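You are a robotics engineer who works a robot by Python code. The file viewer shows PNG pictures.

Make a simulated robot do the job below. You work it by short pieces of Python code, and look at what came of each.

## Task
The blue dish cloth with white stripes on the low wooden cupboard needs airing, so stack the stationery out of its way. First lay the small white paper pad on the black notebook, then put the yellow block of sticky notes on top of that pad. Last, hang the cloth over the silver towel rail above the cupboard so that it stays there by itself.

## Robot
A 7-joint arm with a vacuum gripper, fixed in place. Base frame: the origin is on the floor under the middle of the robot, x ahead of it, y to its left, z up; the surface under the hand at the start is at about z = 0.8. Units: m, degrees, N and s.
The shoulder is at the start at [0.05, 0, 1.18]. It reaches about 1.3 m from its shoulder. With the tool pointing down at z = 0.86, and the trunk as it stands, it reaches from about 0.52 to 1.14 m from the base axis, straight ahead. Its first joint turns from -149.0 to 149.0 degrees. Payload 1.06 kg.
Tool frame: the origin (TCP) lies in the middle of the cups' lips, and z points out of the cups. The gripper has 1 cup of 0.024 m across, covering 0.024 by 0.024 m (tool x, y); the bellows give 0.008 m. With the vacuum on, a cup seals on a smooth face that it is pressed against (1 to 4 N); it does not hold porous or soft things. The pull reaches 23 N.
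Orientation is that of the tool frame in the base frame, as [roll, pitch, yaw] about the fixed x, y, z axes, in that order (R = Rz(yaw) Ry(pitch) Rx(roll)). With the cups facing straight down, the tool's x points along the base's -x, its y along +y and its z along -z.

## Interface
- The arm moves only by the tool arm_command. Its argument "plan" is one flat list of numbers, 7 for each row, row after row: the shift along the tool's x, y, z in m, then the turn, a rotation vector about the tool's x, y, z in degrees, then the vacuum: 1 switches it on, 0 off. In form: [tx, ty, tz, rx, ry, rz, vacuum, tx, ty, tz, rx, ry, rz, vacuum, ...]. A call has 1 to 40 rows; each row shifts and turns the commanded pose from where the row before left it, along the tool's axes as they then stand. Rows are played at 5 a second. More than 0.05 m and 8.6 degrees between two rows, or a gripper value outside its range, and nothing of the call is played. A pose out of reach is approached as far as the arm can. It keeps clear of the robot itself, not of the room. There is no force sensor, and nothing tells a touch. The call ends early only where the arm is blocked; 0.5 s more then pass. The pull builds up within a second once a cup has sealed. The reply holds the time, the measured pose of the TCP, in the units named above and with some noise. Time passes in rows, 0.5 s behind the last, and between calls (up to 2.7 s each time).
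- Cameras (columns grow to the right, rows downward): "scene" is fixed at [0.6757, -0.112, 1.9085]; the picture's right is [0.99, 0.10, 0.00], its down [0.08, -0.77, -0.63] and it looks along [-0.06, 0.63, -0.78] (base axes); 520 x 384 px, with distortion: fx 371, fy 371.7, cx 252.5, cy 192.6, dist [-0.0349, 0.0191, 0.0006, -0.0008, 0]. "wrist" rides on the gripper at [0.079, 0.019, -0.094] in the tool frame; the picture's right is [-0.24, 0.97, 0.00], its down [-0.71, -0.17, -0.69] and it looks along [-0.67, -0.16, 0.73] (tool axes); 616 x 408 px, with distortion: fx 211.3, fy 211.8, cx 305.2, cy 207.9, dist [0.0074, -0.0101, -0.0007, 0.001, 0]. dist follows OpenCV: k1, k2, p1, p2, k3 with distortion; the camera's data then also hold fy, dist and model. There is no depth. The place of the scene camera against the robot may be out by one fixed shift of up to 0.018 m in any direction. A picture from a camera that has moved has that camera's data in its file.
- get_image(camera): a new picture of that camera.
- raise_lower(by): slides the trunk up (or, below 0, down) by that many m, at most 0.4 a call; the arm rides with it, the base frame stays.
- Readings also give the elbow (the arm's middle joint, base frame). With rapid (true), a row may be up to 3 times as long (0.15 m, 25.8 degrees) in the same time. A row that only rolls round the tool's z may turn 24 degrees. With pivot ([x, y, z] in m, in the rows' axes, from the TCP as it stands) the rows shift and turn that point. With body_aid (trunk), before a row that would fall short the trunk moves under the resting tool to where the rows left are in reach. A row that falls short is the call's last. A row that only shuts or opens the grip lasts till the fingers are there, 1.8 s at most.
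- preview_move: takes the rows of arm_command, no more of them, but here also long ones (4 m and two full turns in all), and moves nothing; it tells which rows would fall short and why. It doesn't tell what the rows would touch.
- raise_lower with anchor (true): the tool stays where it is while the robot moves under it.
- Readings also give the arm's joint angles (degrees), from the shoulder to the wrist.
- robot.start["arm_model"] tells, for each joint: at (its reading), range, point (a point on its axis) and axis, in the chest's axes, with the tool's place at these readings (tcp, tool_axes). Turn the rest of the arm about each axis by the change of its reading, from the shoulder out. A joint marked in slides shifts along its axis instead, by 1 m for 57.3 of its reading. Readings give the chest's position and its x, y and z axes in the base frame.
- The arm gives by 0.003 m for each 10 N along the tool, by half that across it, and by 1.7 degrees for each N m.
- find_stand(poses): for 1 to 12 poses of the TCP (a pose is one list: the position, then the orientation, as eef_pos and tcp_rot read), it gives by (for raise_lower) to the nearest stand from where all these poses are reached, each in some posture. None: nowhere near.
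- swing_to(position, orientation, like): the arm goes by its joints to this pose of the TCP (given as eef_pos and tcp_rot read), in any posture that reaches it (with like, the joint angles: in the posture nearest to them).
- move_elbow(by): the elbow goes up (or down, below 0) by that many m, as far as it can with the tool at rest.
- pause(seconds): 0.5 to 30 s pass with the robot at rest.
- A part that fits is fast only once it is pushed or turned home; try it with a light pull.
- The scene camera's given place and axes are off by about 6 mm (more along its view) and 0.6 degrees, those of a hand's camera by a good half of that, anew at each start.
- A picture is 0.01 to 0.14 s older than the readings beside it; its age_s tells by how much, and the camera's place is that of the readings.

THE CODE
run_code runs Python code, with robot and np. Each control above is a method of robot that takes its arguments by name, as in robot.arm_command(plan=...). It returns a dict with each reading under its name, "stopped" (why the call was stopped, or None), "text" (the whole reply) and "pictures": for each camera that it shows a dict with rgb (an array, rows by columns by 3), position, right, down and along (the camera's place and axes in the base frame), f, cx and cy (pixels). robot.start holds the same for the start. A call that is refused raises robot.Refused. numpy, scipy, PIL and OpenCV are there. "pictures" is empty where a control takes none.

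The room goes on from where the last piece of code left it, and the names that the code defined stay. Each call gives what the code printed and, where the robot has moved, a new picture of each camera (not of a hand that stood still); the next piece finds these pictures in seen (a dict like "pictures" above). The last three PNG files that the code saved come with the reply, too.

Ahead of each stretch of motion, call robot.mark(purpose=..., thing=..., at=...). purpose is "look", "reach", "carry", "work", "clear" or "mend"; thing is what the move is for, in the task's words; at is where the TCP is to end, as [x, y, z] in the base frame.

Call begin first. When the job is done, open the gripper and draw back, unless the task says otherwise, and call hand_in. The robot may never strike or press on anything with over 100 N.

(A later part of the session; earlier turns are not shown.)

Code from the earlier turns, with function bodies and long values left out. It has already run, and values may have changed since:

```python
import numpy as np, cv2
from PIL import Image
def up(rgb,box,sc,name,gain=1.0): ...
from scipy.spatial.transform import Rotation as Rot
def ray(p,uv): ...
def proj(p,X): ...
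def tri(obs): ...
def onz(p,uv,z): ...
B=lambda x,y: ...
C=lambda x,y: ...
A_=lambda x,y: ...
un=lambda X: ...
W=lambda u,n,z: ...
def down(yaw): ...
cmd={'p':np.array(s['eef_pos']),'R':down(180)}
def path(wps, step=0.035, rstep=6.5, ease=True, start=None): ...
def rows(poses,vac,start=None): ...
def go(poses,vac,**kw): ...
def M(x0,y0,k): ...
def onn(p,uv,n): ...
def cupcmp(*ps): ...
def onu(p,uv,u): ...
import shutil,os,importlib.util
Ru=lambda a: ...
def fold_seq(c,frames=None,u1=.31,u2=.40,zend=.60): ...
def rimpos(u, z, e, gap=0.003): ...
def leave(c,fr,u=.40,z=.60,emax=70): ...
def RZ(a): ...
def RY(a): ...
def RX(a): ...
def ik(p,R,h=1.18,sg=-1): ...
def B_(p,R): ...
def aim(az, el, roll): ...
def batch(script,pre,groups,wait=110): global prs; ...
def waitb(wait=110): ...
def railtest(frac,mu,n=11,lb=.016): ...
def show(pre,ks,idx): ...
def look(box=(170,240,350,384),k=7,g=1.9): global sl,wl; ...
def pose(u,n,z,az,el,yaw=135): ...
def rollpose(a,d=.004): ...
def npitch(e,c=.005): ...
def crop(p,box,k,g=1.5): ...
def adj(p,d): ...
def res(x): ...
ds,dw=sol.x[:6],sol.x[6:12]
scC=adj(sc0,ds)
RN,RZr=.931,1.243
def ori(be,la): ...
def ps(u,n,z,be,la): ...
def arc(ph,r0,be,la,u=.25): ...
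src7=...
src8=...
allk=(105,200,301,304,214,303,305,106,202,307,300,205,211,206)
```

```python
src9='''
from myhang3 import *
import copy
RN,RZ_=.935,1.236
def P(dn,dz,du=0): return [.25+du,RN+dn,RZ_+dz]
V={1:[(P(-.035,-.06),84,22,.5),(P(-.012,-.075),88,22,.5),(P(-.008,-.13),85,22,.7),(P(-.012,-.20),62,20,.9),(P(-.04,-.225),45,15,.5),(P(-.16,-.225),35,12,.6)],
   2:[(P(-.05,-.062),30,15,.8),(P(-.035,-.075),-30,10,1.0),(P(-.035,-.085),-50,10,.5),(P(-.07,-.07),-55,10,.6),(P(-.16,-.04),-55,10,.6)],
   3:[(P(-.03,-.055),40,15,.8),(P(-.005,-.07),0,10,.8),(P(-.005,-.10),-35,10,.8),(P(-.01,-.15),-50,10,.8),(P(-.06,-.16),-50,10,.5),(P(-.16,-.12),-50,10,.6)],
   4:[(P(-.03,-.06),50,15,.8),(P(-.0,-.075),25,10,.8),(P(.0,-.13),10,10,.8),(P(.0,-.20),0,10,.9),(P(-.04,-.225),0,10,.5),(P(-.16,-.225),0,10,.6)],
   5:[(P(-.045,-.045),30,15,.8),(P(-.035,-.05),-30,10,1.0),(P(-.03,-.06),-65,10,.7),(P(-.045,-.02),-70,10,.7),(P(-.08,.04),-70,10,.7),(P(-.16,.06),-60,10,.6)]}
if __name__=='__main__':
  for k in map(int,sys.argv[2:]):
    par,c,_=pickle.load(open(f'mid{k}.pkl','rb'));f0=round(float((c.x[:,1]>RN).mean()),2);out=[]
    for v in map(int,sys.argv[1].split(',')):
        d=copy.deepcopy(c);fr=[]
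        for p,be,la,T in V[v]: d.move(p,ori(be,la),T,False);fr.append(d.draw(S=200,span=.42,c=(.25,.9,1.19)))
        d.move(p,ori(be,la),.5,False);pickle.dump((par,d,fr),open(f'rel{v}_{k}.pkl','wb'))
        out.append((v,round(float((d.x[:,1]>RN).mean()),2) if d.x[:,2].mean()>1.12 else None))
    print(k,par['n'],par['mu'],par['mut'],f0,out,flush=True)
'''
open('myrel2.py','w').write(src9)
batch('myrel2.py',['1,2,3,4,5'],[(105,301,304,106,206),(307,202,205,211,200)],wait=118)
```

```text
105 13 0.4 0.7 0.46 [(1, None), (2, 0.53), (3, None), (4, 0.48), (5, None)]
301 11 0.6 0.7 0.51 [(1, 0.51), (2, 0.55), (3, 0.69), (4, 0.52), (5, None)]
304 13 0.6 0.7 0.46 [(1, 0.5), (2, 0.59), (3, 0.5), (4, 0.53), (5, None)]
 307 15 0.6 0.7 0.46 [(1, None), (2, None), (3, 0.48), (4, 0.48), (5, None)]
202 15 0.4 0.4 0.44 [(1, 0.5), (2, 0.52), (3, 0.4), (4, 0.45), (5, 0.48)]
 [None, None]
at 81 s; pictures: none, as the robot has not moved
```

```python
waitb(118)
```

```text
105 13 0.4 0.7 0.46 [(1, None), (2, 0.53), (3, None), (4, 0.48), (5, None)]
301 11 0.6 0.7 0.51 [(1, 0.51), (2, 0.55), (3, 0.69), (4, 0.52), (5, None)]
304 13 0.6 0.7 0.46 [(1, 0.5), (2, 0.59), (3, 0.5), (4, 0.53), (5, None)]
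106 11 0.6 0.4 0.42 [(1, 0.43), (2, 0.36), (3, 0.4), (4, 0.43), (5, 0.45)]
206 11 0.6 0.4 0.38 [(1, 0.37), (2, 0.43), (3, 0.5), (4, 0.39), (5, None)]
 307 15 0.6 0.7 0.46 [(1, None), (2, None), (3, 0.48), (4, 0.48), (5, None)]
202 15 0.4 0.4 0.44 [(1, 0.5), (2, 0.52), (3, 0.4), (4, 0.45), (5, 0.48)]
205 13 0.4 0.7 0.42 [(1, 0.47), (2, None), (3, 0.47), (4, 0.44), (5, None)]
211 9 0.6 0.4 0.4 [(1, 0.46), (2, 0.44), (3, 0.44), (4, 0.37), (5, 0.65)]
200 15 0.6 0.4 0.49 [(1, 0.32), (2, 0.49), (3, 0.39), (4, 0.38), (5, 0.53)]
 [0, 0]
at 81 s; pictures: none, as the robot has not moved
```

```python
robot.mark(purpose='clear',thing='blue dish cloth',at=list(W(.25,.78,1.02)))
PP=lambda dn,dz,be,la:ps(.25,RN+dn,RZr+dz,be,la)
p=path([PP(-.03,-.06,50,15),PP(0,-.075,25,10),PP(0,-.13,10,10)],step=.011,rstep=4.5)
for q_,R_ in p[::4]+p[-1:]+[PP(0,-.22,0,10),PP(-.16,-.225,0,10)]: print(un(q_),ik(q_,R_))
pv=robot.preview_move(plan=rows(p,0))['text'];print(len(p),pv)
wF,sF=wl,sl
if 'would fall short' not in pv:
    r=go(p,0)
    look((280,140,420,290),8,1.6);print(un(np.array(r['eef_pos'])),un(cmd['p']))
    up(wl['rgb'],(0,0,616,408),2,'c.png',1.9)
```

```text
[0.25   0.8698 1.1861] [-25.15  78.66   0.85 155.01 -92.81 -55.33]
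[0.25   0.8908 1.1845] [-25.32  79.31   0.82 152.81 -76.99 -50.14]
[0.25   0.9142 1.1799] [-25.66  81.01   0.79 147.78 -59.43 -43.29]
[0.25   0.931  1.1673] [-26.05  83.16   0.77 137.73 -42.58 -32.48]
[0.25   0.931  1.1282] [-25.75  82.81   0.76 124.36 -35.57 -20.14]
[0.25  0.931 1.113] [-25.7   82.41   0.76 120.27 -34.12 -16.42]
[0.25  0.931 1.023] [-25.62  78.15   0.76 110.05 -31.48  -8.16]
[0.25  0.771 1.018] [-20.54  74.88   0.62 110.82 -37.25 -10.52]
19 every row is in reach
t 84.7 stopped None pos [0.8347, 0.48, 1.1124] err [-0.0004 -0.0015 -0.0006] rot err 0.16 q [-25.7, 82.4, 7.6, 8.2, 120.4, -34.0, -16.7]
[0.2508 0.9296 1.1124] [0.25  0.931 1.113]
at 85 s; pictures: scene, wrist, b.png, c.png
```

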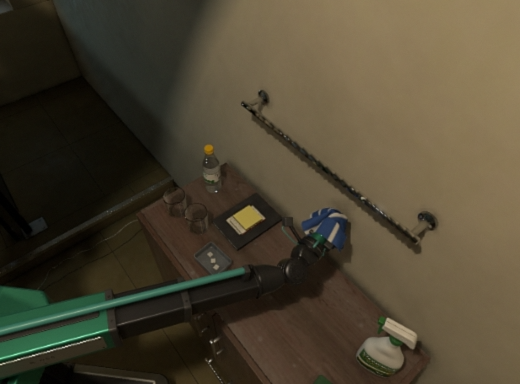

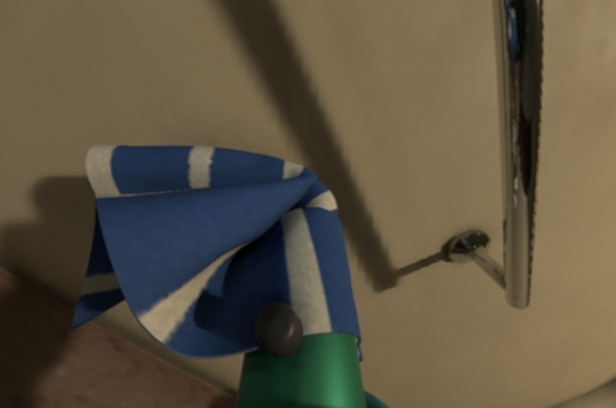

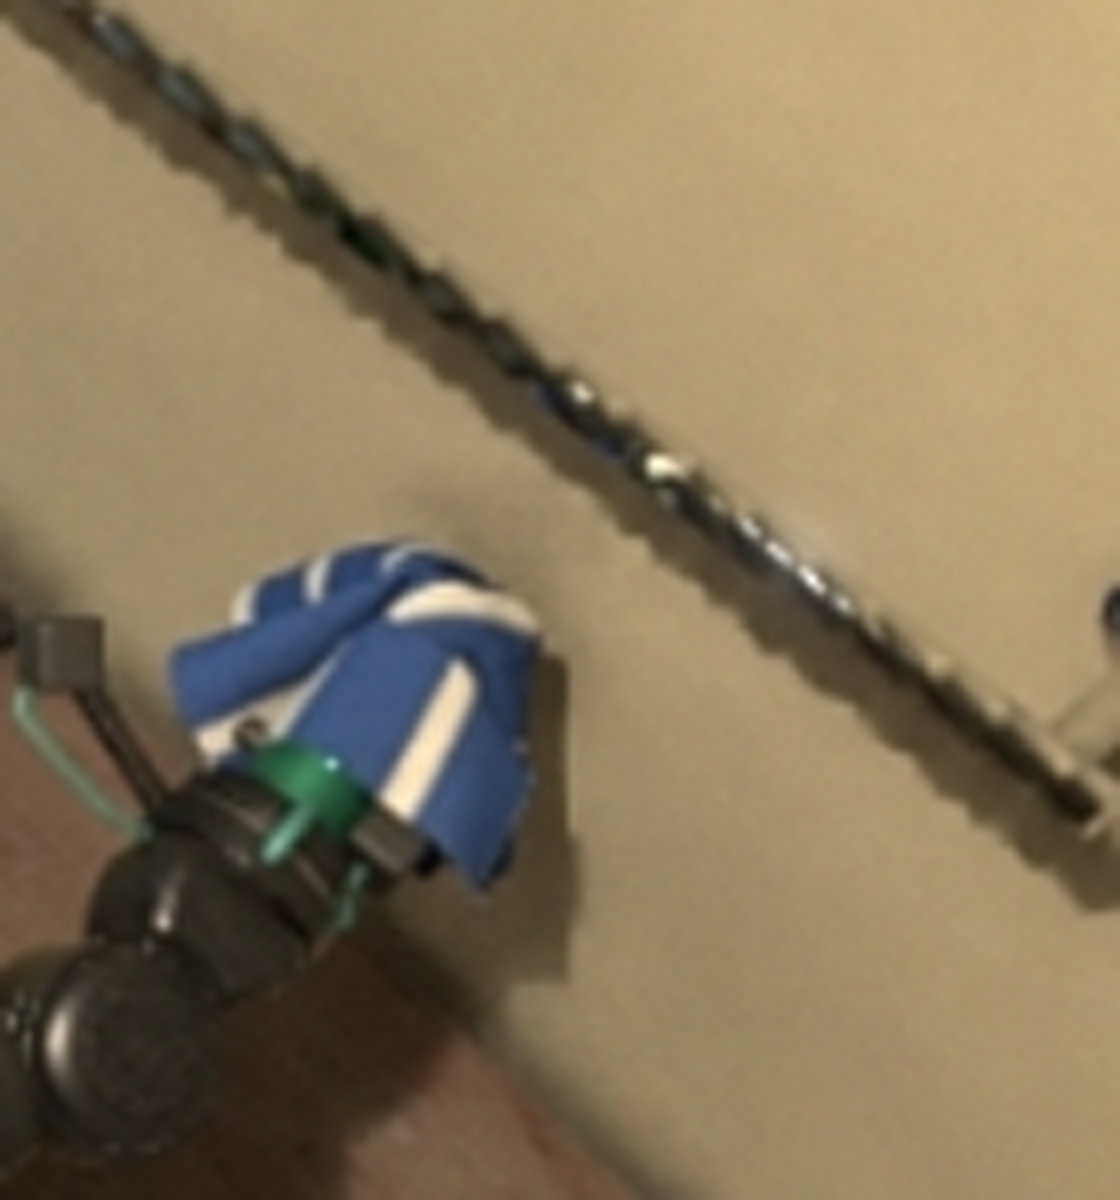

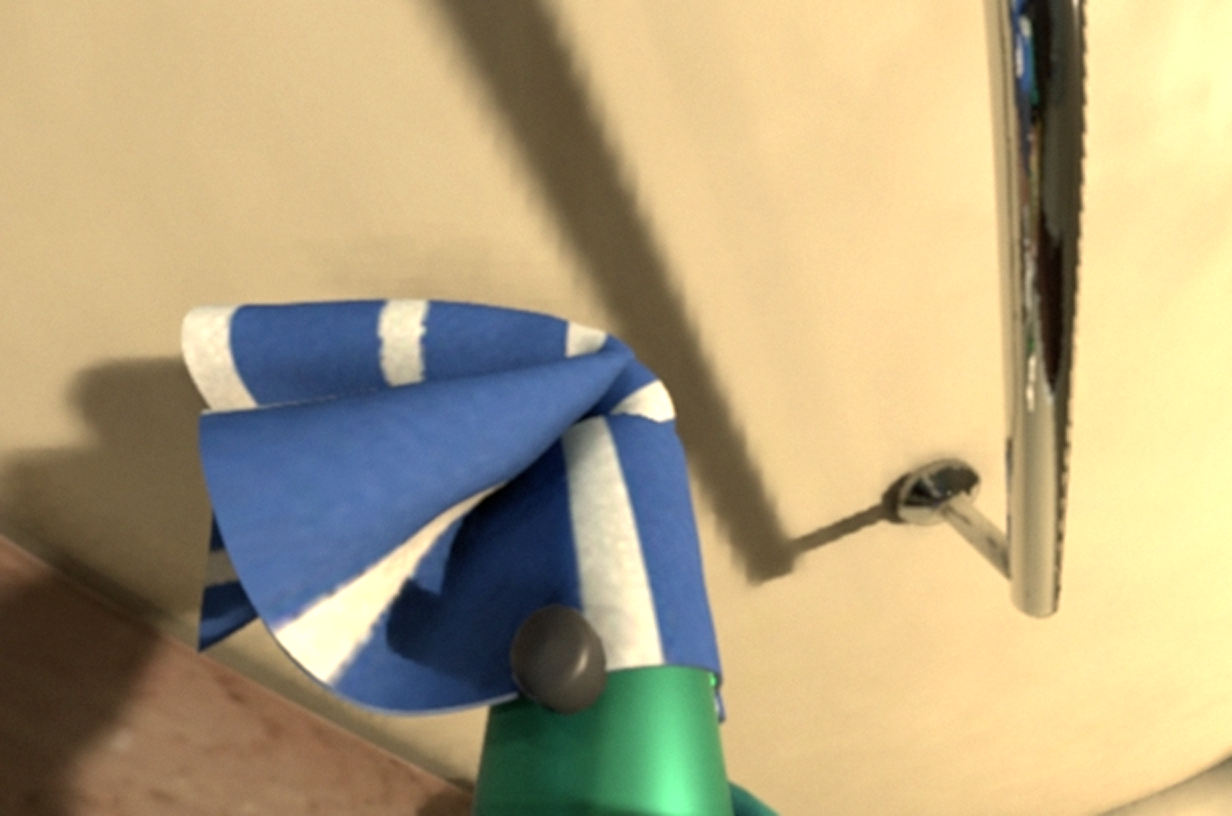

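```python
wG,sG=wl,sl
robot.mark(purpose='mend',thing='blue dish cloth',at=list(W(.25,.90,1.52)))
p=path([ps(.25,.905,1.125,32,10),ps(.25,.86,1.18,52,11),ps(.25,.84,1.32,55,11),ps(.25,.855,1.47,55,11),ps(.25,.90,1.52,54,11)],step=.026,rstep=6)
pv=robot.preview_move(plan=rows(p,0))['text'];print(len(p),pv)
if 'would fall short' not in pv:
    r=go(p,0)
    look((285,75,415,205),9,1.7);print(un(np.array(r['eef_pos'])),un(cmd['p']))
    up(wl['rgb'],(0,100,460,408),3,'c.png',1.9)
```

```text
23 every row is in reach
t 90.2 stopped None pos [0.8131, 0.4577, 1.5177] err [-0.0001 -0.0019 -0.0023] rot err 0.29 q [-26.5, 103.1, 9.4, 9.9, 151.4, -49.3, -39.1]
[0.2513 0.8986 1.5177] [0.25 0.9  1.52]
at 91 s; pictures: scene, wrist, b.png, c.png
```

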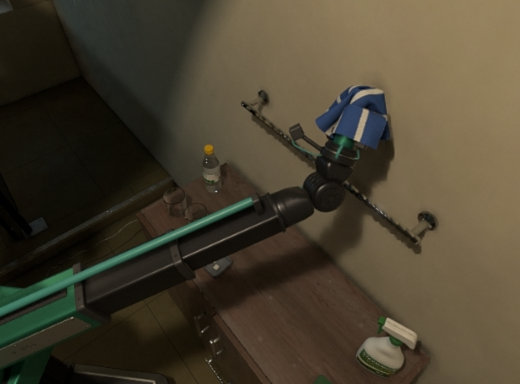

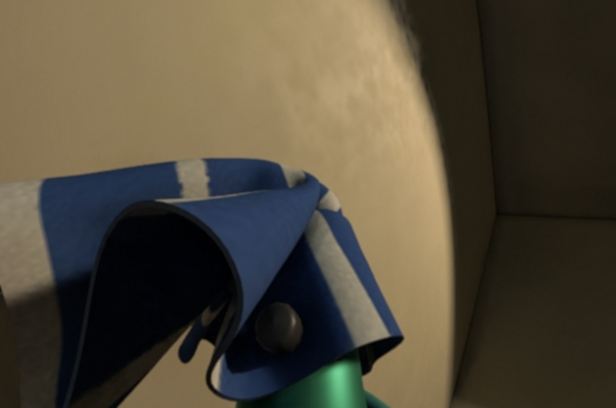

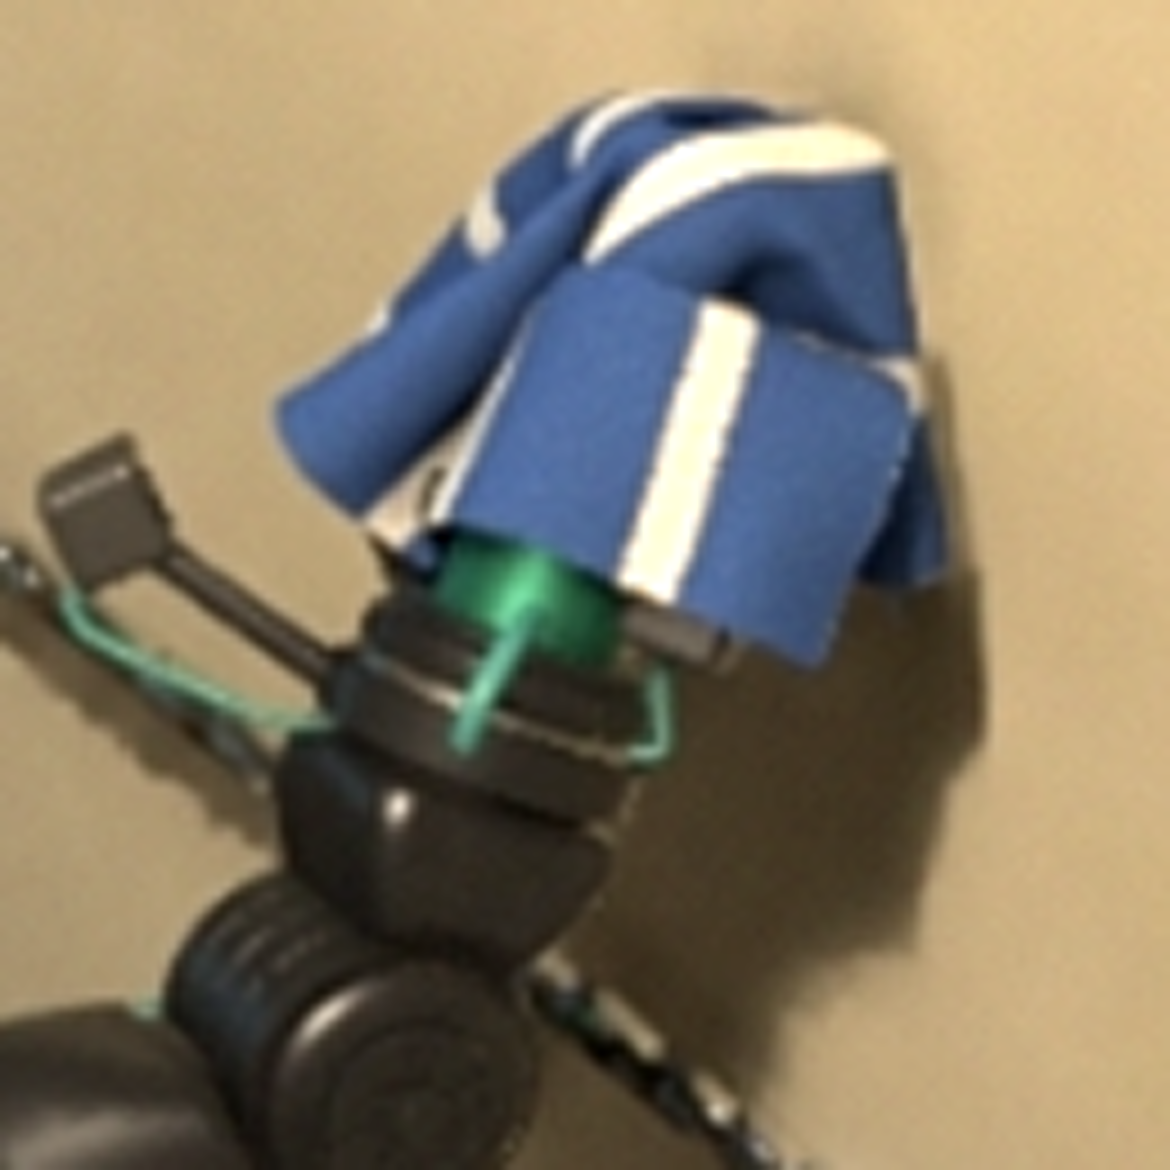

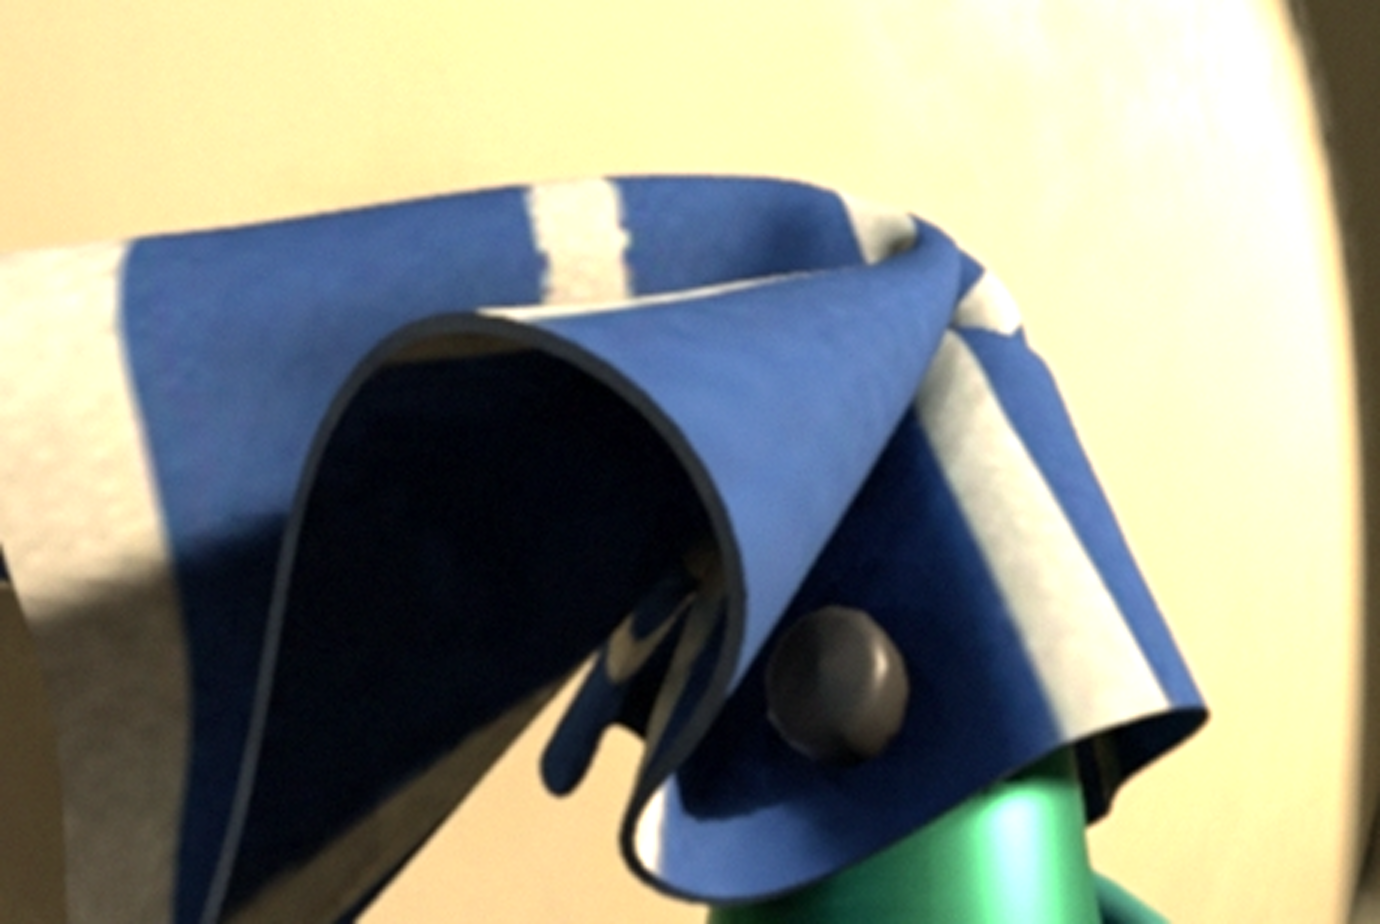

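```python
wH,sH,rH=wl,sl,r
tip=np.array(r['eef_pos']);RB=Rot.from_euler('xyz',r['tcp_rot'],degrees=True)
im=crop(sH,(285,75,415,205),9,1.7).copy()
def mk(im,p_,X,org,k,col):
    for q in (proj(p_,X)+.5-org)*k-.5: cv2.circle(im,tuple(int(v) for v in q),3,col,-1)
th=np.linspace(0,2*np.pi,16)
circ=lambda rr,z:tip+RB.apply(np.c_[rr*np.cos(th),rr*np.sin(th),np.full(16,z)])
mk(im,scC,circ(.012,0),(285,75),9,(255,0,0));mk(im,scC,circ(.02,-.052),(285,75),9,(255,255,0));mk(im,scC,circ(.02,-.095),(285,75),9,(0,255,255))
Image.fromarray(im).save('a.png')
im=crop(wH,(0,100,460,408),3,1.9).copy();wa=adj(wH,dw)
mk(im,wa,circ(.012,0),(0,100),3,(255,0,0));mk(im,wa,circ(.02,-.052),(0,100),3,(255,255,0));Image.fromarray(im).save('c.png')
b=M(285,75,9);c=M(0,100,3)
for nm,u1,u2 in [('s4 hem',b(440,522),c(1120,720)),('s4 fold',b(530,320),c(935,345)),('s4 re-emerge',b(597,250),c(985,320)),('s2 top',b(585,150),c(885,235)),('s1',b(487,235),c(585,270)),('hem loop',b(280,410),c(600,360)),('s3 hem',b(385,525),c(645,840))]:
    X,e=tri([(scC,u1),(wa,u2)]);print(nm,(un(X)-un(tip)).round(3),RB.inv().apply(X-tip).round(3),e)
```

```text
s4 hem [ 0.002 -0.07  -0.048] [ 0.02   0.025 -0.079] [0.0008, 0.0008]
s4 fold [-0.014 -0.035 -0.022] [ 0.024  0.01  -0.035] [0.0026, 0.0026]
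s4 re-emerge [-0.006 -0.028 -0.005] [ 0.014  0.016 -0.019] [0.0009, 0.0009]
s2 top [-0.024 -0.011 -0.001] [ 0.026  0.002 -0.003] [0.0011, 0.0011]
s1 [-0.047 -0.003 -0.041] [ 0.046 -0.034 -0.025] [0.0018, 0.0018]
hem loop [-0.049 -0.063 -0.057] [ 0.067  0.    -0.072] [0.0005, 0.0005]
s3 hem [-0.021 -0.056 -0.075] [ 0.038 -0.009 -0.087] [0.0003, 0.0003]
at 91 s; pictures: a.png, c.png
```

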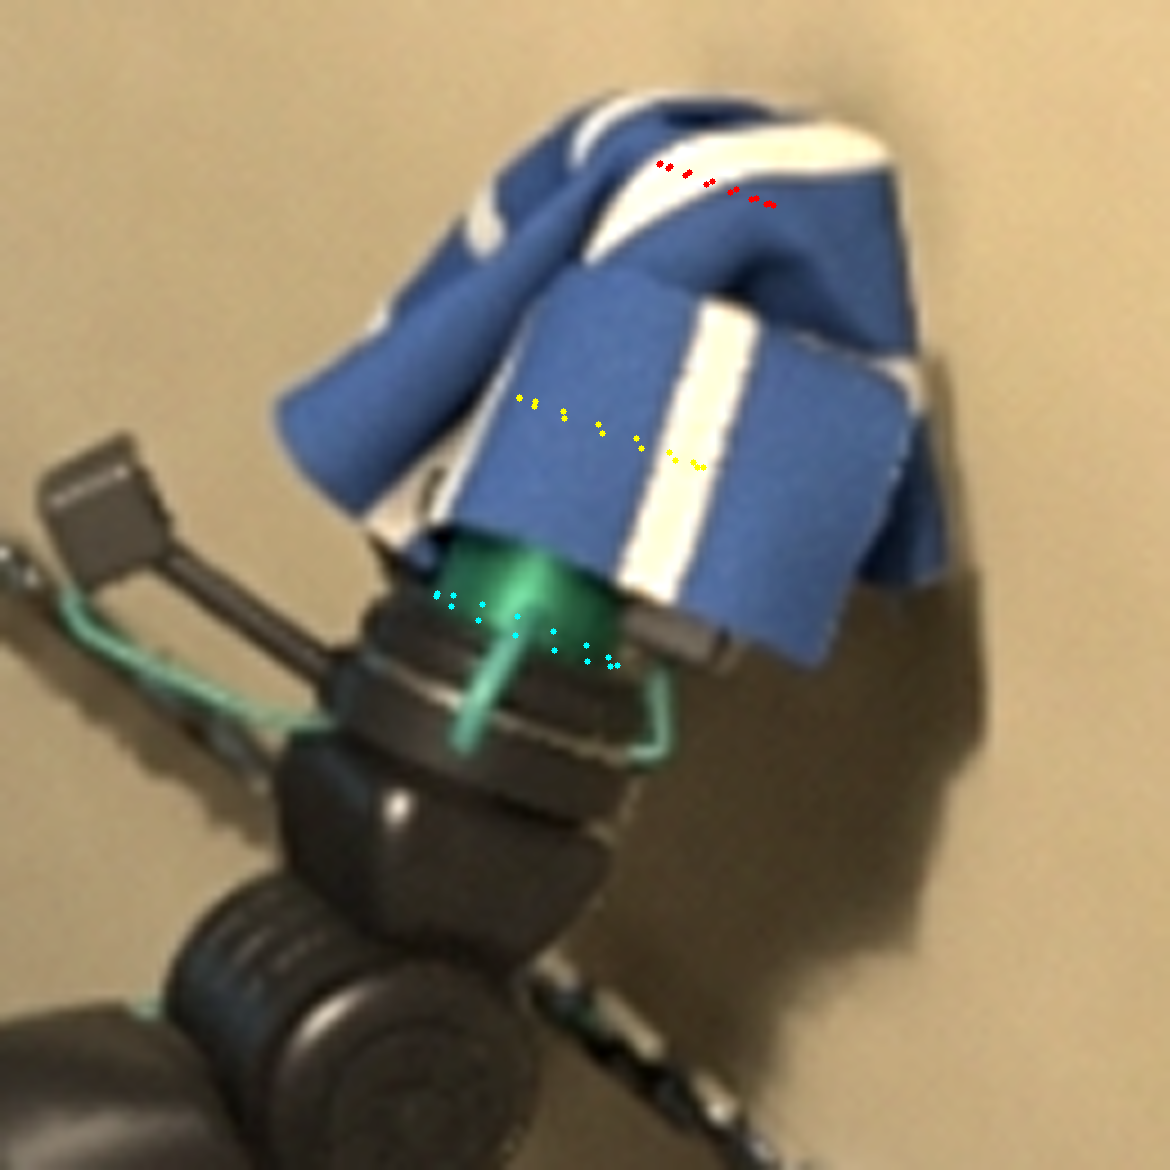

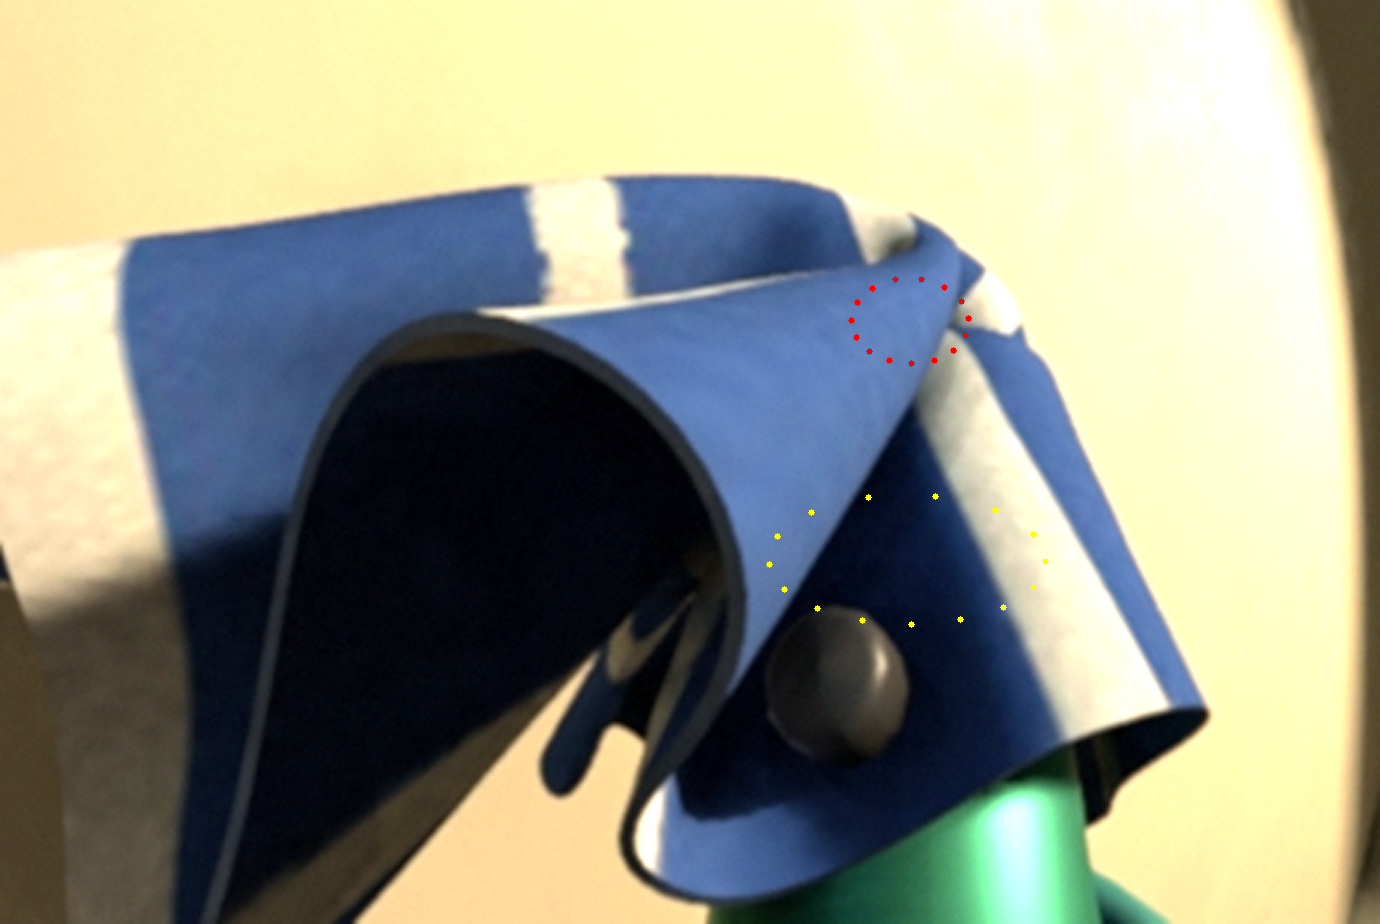

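```python
src10='''
from myhang3 import *
RN,RZ_=.935,1.236
def P(dn,dz,du=0): return [.25+du,RN+dn,RZ_+dz]
def A(ph,r): return P(-r*np.sin(np.radians(ph)),r*np.cos(np.radians(ph)))
for r0 in map(float,sys.argv[1].split(',')):
  for k in map(int,sys.argv[2:]):
    par,c,_=pickle.load(open(f'st{k}.pkl','rb'));c.mu=.35;fs=[];fr=[]
    def rec(): fs.append(round(float((c.x[:,1]>RN).mean()),2) if c.x[:,2].mean()>1.12 else ('tool' if np.linalg.norm(c.x.mean(0)-c.p)<.15 else 'fell'));fr.append(c.draw(S=200,span=.42,c=(.25,.9,1.19)))
    c.move([.25,.975,1.53],ori(52,11),.5,False);d=np.linalg.norm(c.x-c.p,axis=1);uv=c.uv[np.argsort(d)[:3]].mean(0).round(3)
    c.move(P(.043,.147),ori(50,11),1.0,False);c.move(P(0,.088),ori(51,11),.6,False)
    c.move(A(20,r0+.012),ori(60,14),.35,False);c.move(A(50,r0+.003),ori(74,18),.3,False);c.move(A(90,r0),ori(82,21),.4,False);rec()
    c.move(A(130,r0),ori(65,18),.5,False);rec()
    c.move(P(-.015,-.06),ori(45,14),.5,False);c.move(P(0,-.085),ori(25,10),.5,False);c.move(P(0,-.13),ori(10,10),.7,False);rec()
    c.move(P(0,-.21),ori(0,10),.9,False);c.move(P(-.04,-.225),ori(0,10),.4,False);c.move(P(-.16,-.225),ori(0,10),.6,False);rec()
    pickle.dump((par,c,fr),open(f'h2{int(r0*1000)}_{k}.pkl','wb'));print(r0,k,par['n'],par['mut'],uv,fs,flush=True)
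'''
open('myh2.py','w').write(src10)
dk=(211,204,214,300,307,205,200,202)
batch('myh2.py',['0.045,0.06'],[dk[:4],dk[4:]],wait=118)
```

```text
0.045 211 9 0.4 [-0.013  0.062] [0.57, 0.56, 0.57, 0.57]
0.045 204 13 0.7 [0.042 0.075] [0.54, 0.56, 0.56, 0.57]
0.045 214 9 0.4 [0.013 0.087] [0.19, 0.07, 'tool', 'tool']
0.045 300 15 0.4 [0.021 0.079] [0.6, 0.61, 0.61, 0.61]
0.06 211 9 0.4 [-0.013  0.062] [0.48, 0.54, 0.51, 0.51]
0.06 204 13 0.7 [0.042 0.075] [0.47, 0.5, 0.51, 0.51]
0.06 214 9 0.4 [0.013 0.087] [0.16, 0.09, 'tool', 'tool']
0.06 300 15 0.4 [0.021 0.079] [0.56, 0.56, 0.6, 0.62]
 0.045 307 15 0.7 [0.007 0.05 ] [0.56, 0.58, 0.52, 0.52]
0.045 205 13 0.7 [0.017 0.075] [0.65, 0.64, 'fell', 'fell']
0.045 200 15 0.4 [0.014 0.064] [0.64, 0.62, 'fell', 'fell']
0.045 202 15 0.4 [-0.014  0.057] [0.67, 0.68, 'fell', 'fell']
0.06 307 15 0.7 [0.007 0.05 ] [0.6, 0.56, 0.54, 0.51]
0.06 205 13 0.7 [0.017 0.075] [0.56, 0.5, 0.62, 0.63]
 [0, None]
at 91 s; pictures: none, as the robot has not moved
```

```python
waitb(100);show('h245_',dk,[0,1,3])
```

```text
0.045 211 9 0.4 [-0.013  0.062] [0.57, 0.56, 0.57, 0.57]
0.045 204 13 0.7 [0.042 0.075] [0.54, 0.56, 0.56, 0.57]
0.045 214 9 0.4 [0.013 0.087] [0.19, 0.07, 'tool', 'tool']
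0.045 300 15 0.4 [0.021 0.079] [0.6, 0.61, 0.61, 0.61]
0.06 211 9 0.4 [-0.013  0.062] [0.48, 0.54, 0.51, 0.51]
0.06 204 13 0.7 [0.042 0.075] [0.47, 0.5, 0.51, 0.51]
0.06 214 9 0.4 [0.013 0.087] [0.16, 0.09, 'tool', 'tool']
0.06 300 15 0.4 [0.021 0.079] [0.56, 0.56, 0.6, 0.62]
 0.045 307 15 0.7 [0.007 0.05 ] [0.56, 0.58, 0.52, 0.52]
0.045 205 13 0.7 [0.017 0.075] [0.65, 0.64, 'fell', 'fell']
0.045 200 15 0.4 [0.014 0.064] [0.64, 0.62, 'fell', 'fell']
0.045 202 15 0.4 [-0.014  0.057] [0.67, 0.68, 'fell', 'fell']
0.06 307 15 0.7 [0.007 0.05 ] [0.6, 0.56, 0.54, 0.51]
0.06 205 13 0.7 [0.017 0.075] [0.56, 0.5, 0.62, 0.63]
0.06 200 15 0.4 [0.014 0.064] [0.56, 0.58, 0.58, 0.63]
0.06 202 15 0.4 [-0.014  0.057] [0.59, 0.56, 0.57, 0.56]
 [0, 0]
at 91 s; pictures: d.png, e.png, f.png
```

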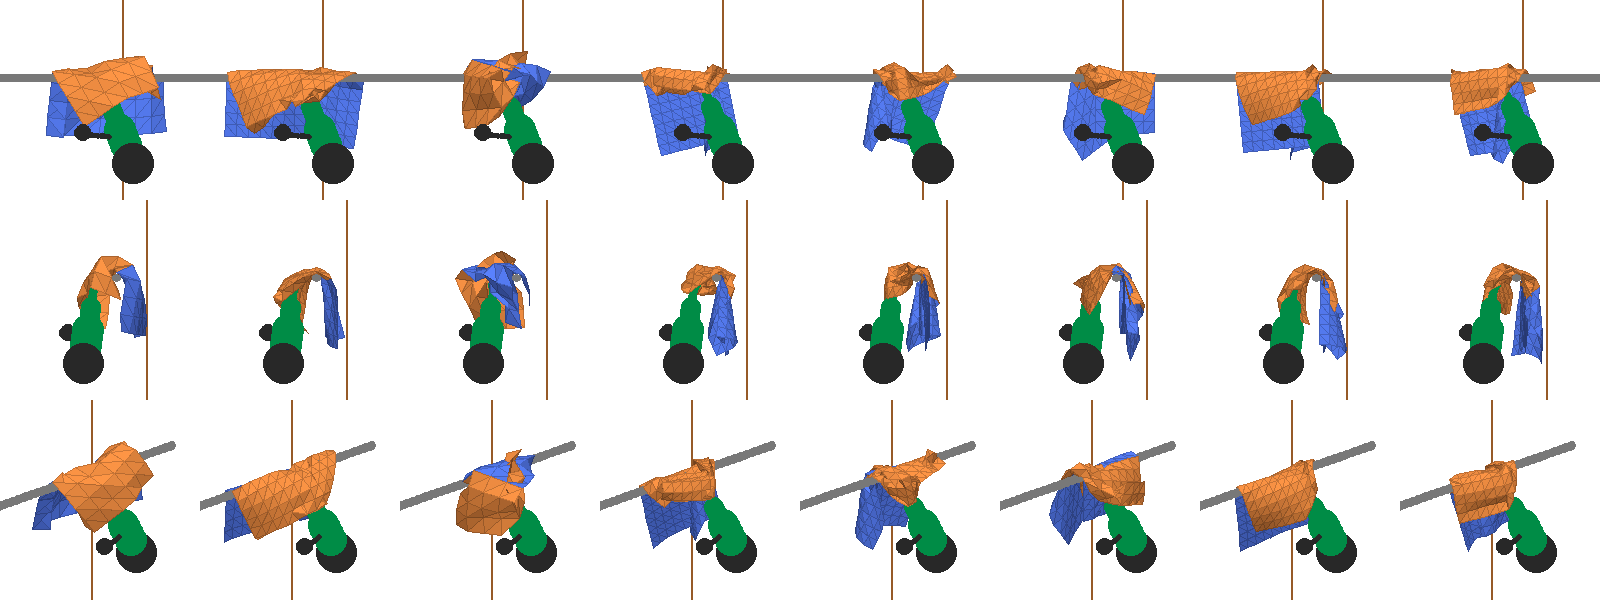

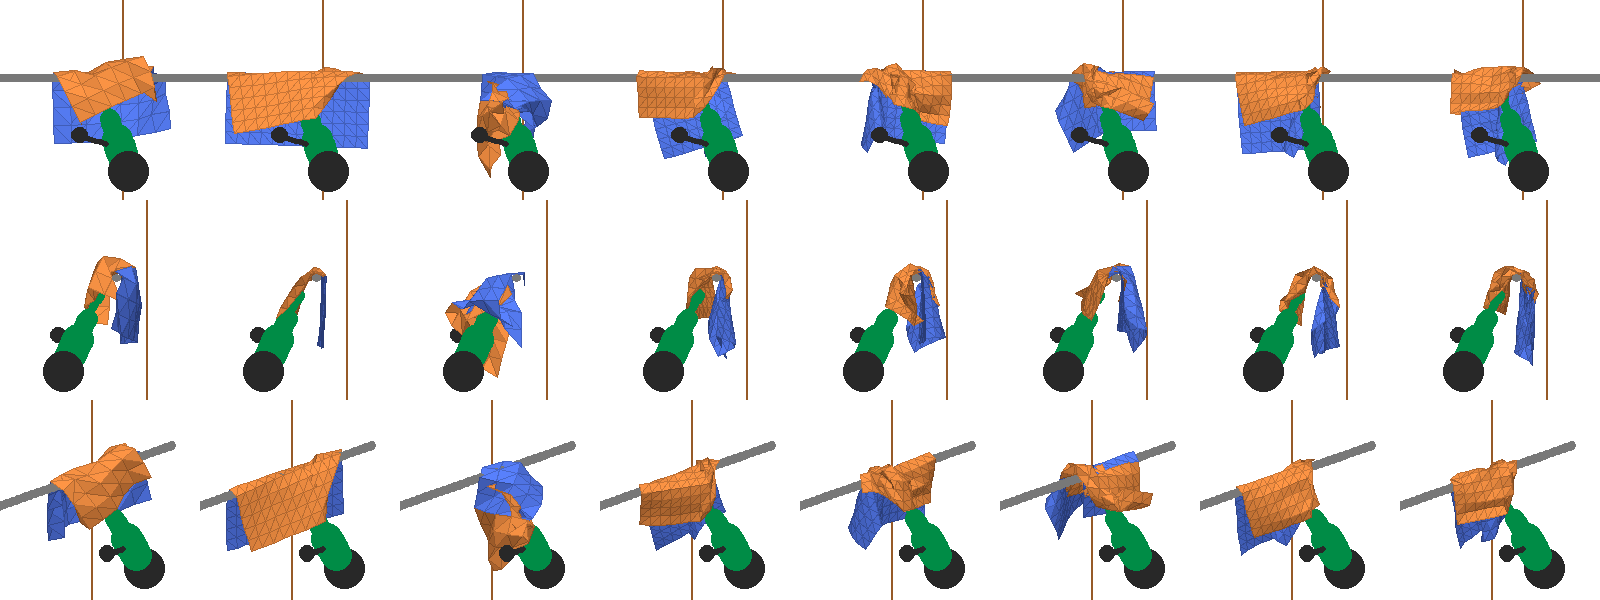

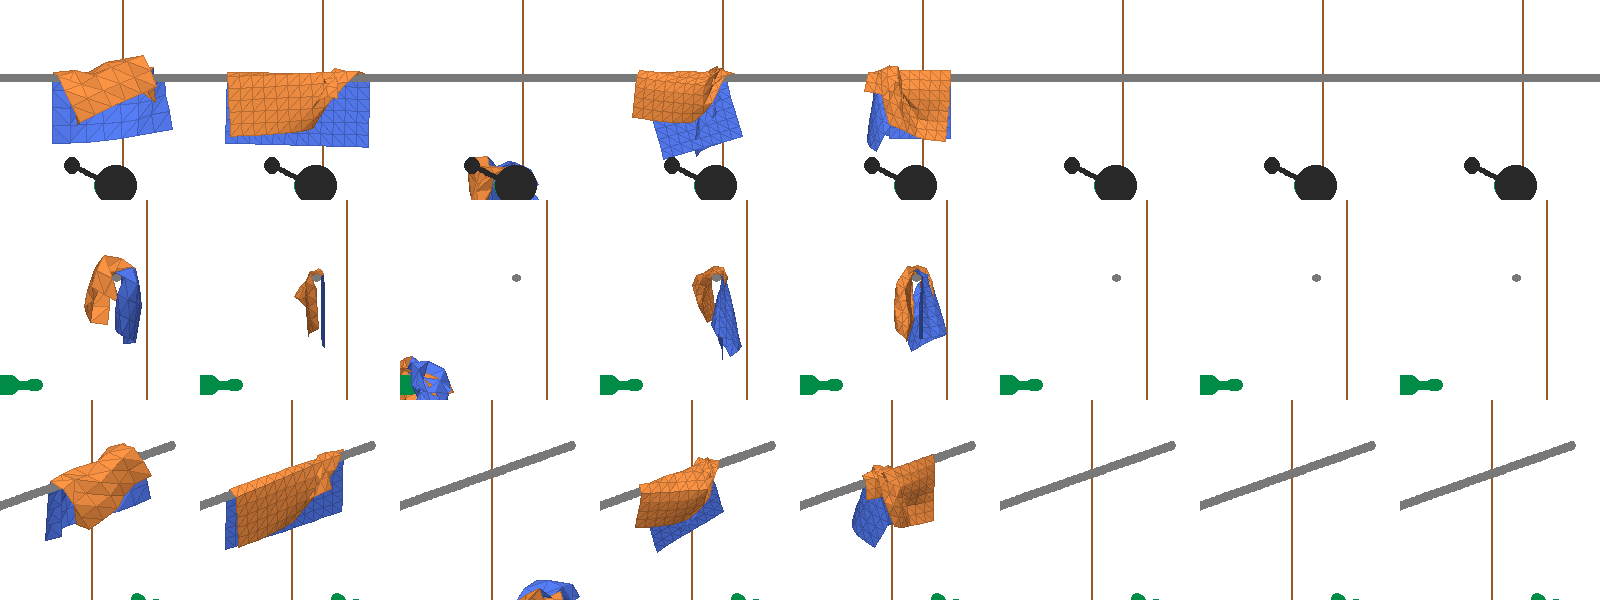

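```python
robot.mark(purpose='carry',thing='blue dish cloth',at=list(W(.25,.876,1.243)))
p=path([ps(.25,.958,1.535,52,11),ps(.25,.972,1.50,51,11),ps(.25,.973,1.392,50,11),ps(.25,.955,1.362,50,11),ps(.25,.932,1.333,51,11.5)],step=.016)
pv=robot.preview_move(plan=rows(p,0))['text'];print(len(p),pv)
if 'would fall short' not in pv:
    r=go(p,0)
    look((290,120,420,250),9,1.7);print(un(np.array(r['eef_pos'])),un(cmd['p']))
    up(wl['rgb'],(0,100,460,408),3,'c.png',1.9)
```

```text
20 every row is in reach
t 95.2 stopped None pos [0.8364, 0.4812, 1.3323] err [ 0.0006 -0.001  -0.0007] rot err 0.23 q [-27.0, 90.4, 9.5, 9.9, 153.7, -58.1, -45.3]
[0.2512 0.9317 1.3323] [0.25  0.932 1.333]
at 95 s; pictures: scene, wrist, b.png, c.png
```

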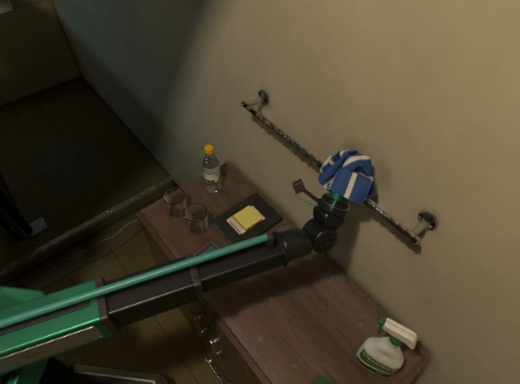

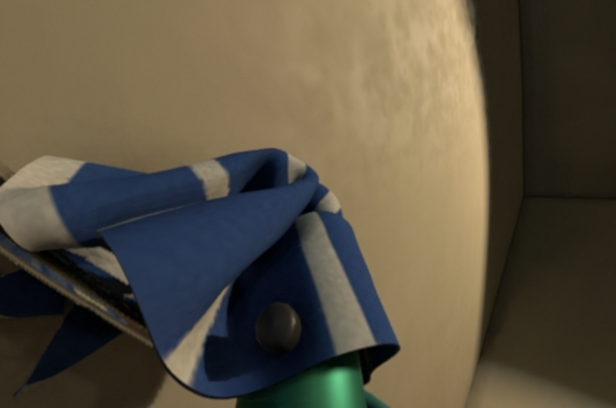

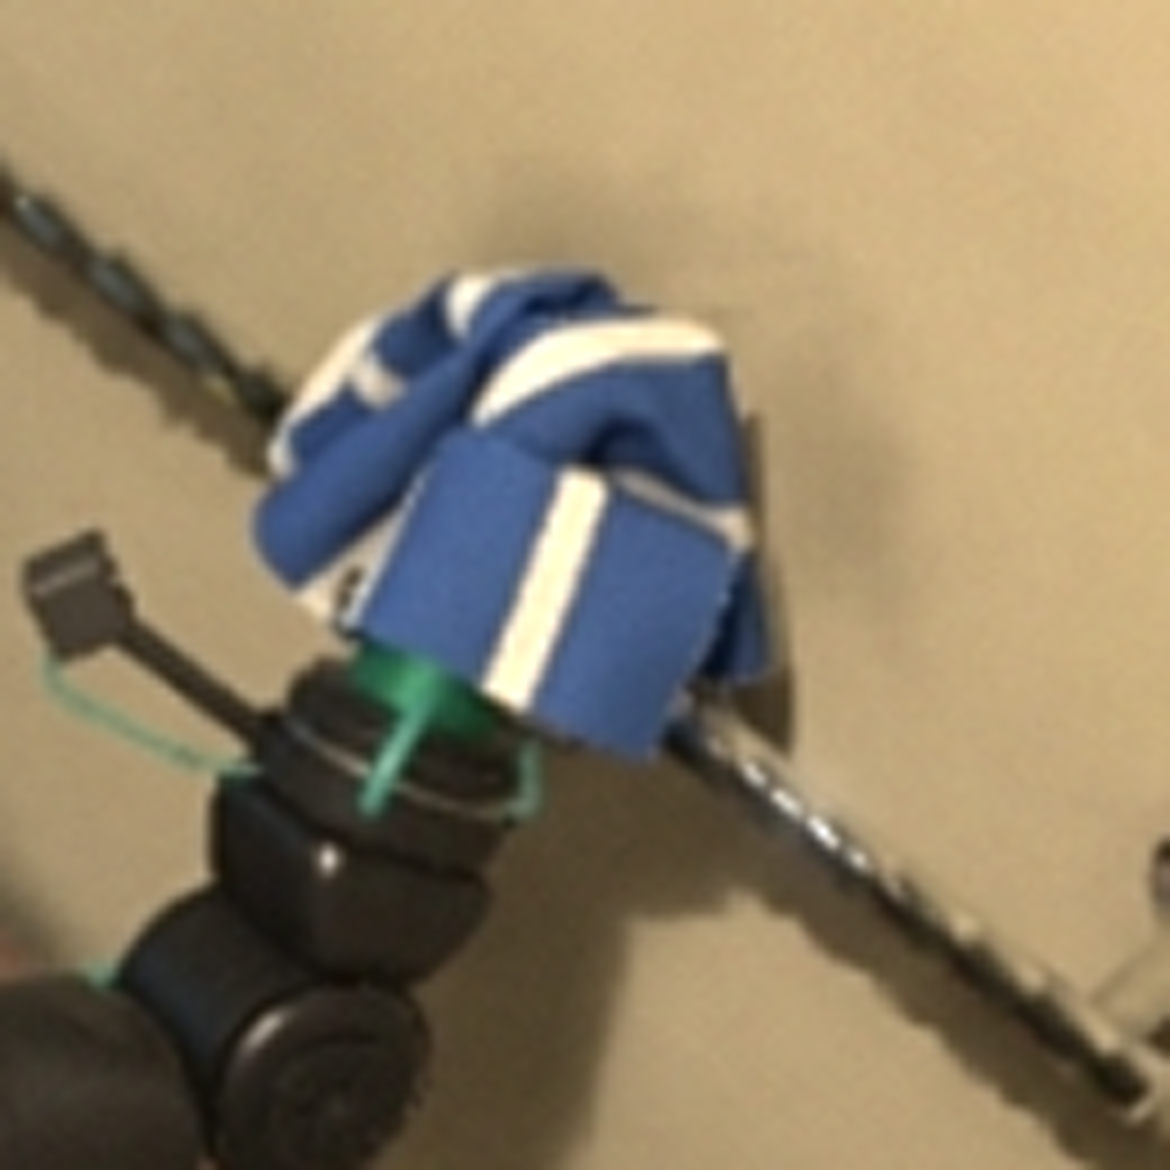

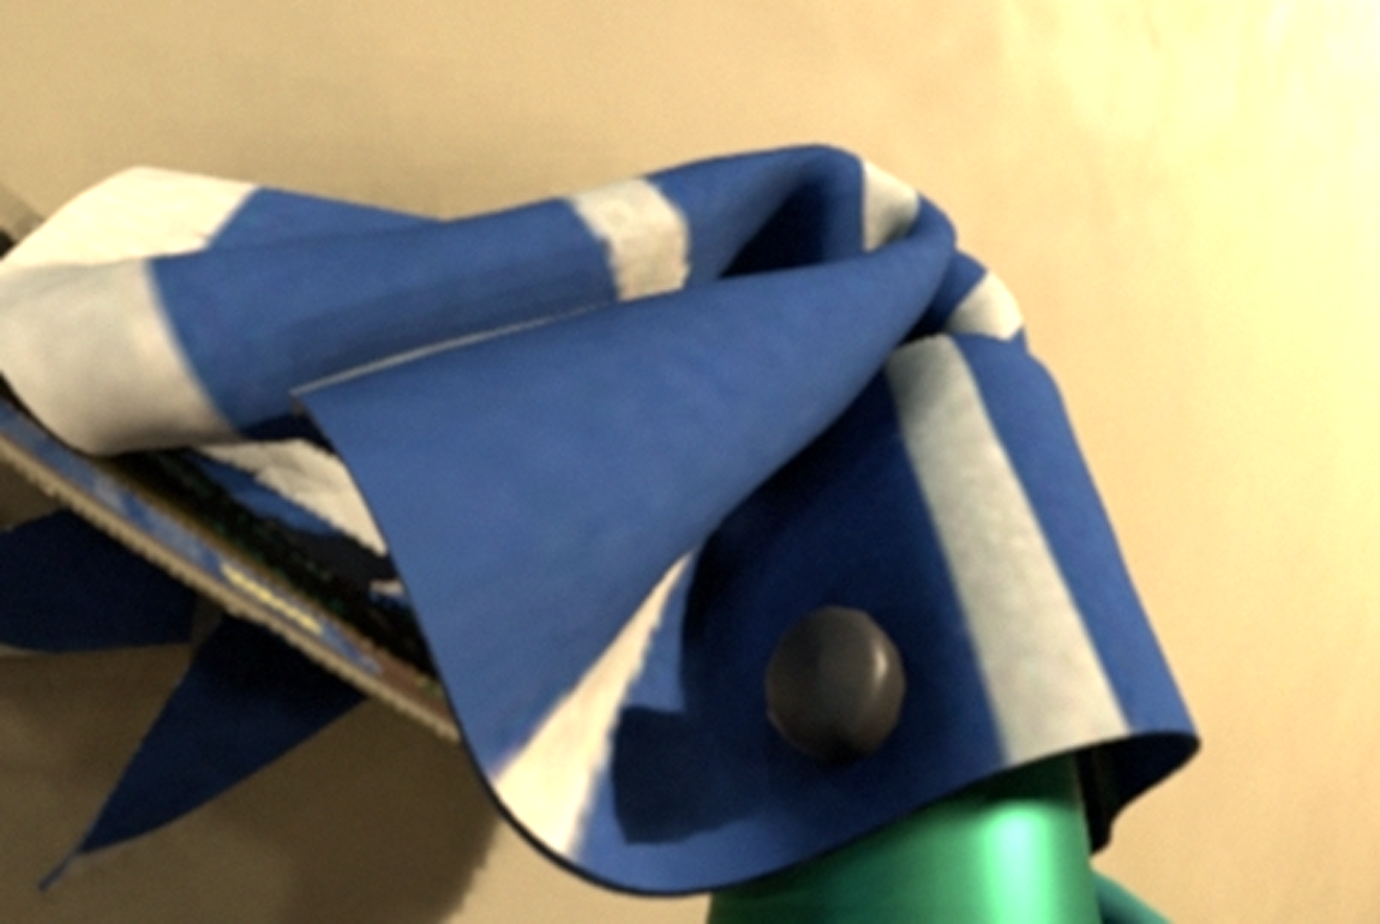

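```python
wI,sI=wl,sl
p=path([arc(12,.068,55,12.5),arc(32,.052,64,15),arc(58,.047,74,18),arc(75,.046,78,20)],step=.009,rstep=3.5)
r=go(p,0)
look((290,130,420,260),9,1.7);print(un(np.array(r['eef_pos'])),un(cmd['p']))
up(wl['rgb'],(0,40,460,408),3,'c.png',2.2)
```

```text
t 98.2 stopped None pos [0.8019, 0.4493, 1.2531] err [-0.0018 -0.0008 -0.0018] rot err 0.25 q [-26.0, 83.1, 10.8, 11.3, 157.3, -92.2, -55.9]
[0.2493 0.8847 1.2531] [0.25   0.8866 1.2549]
at 98 s; pictures: scene, wrist, b.png, c.png
```

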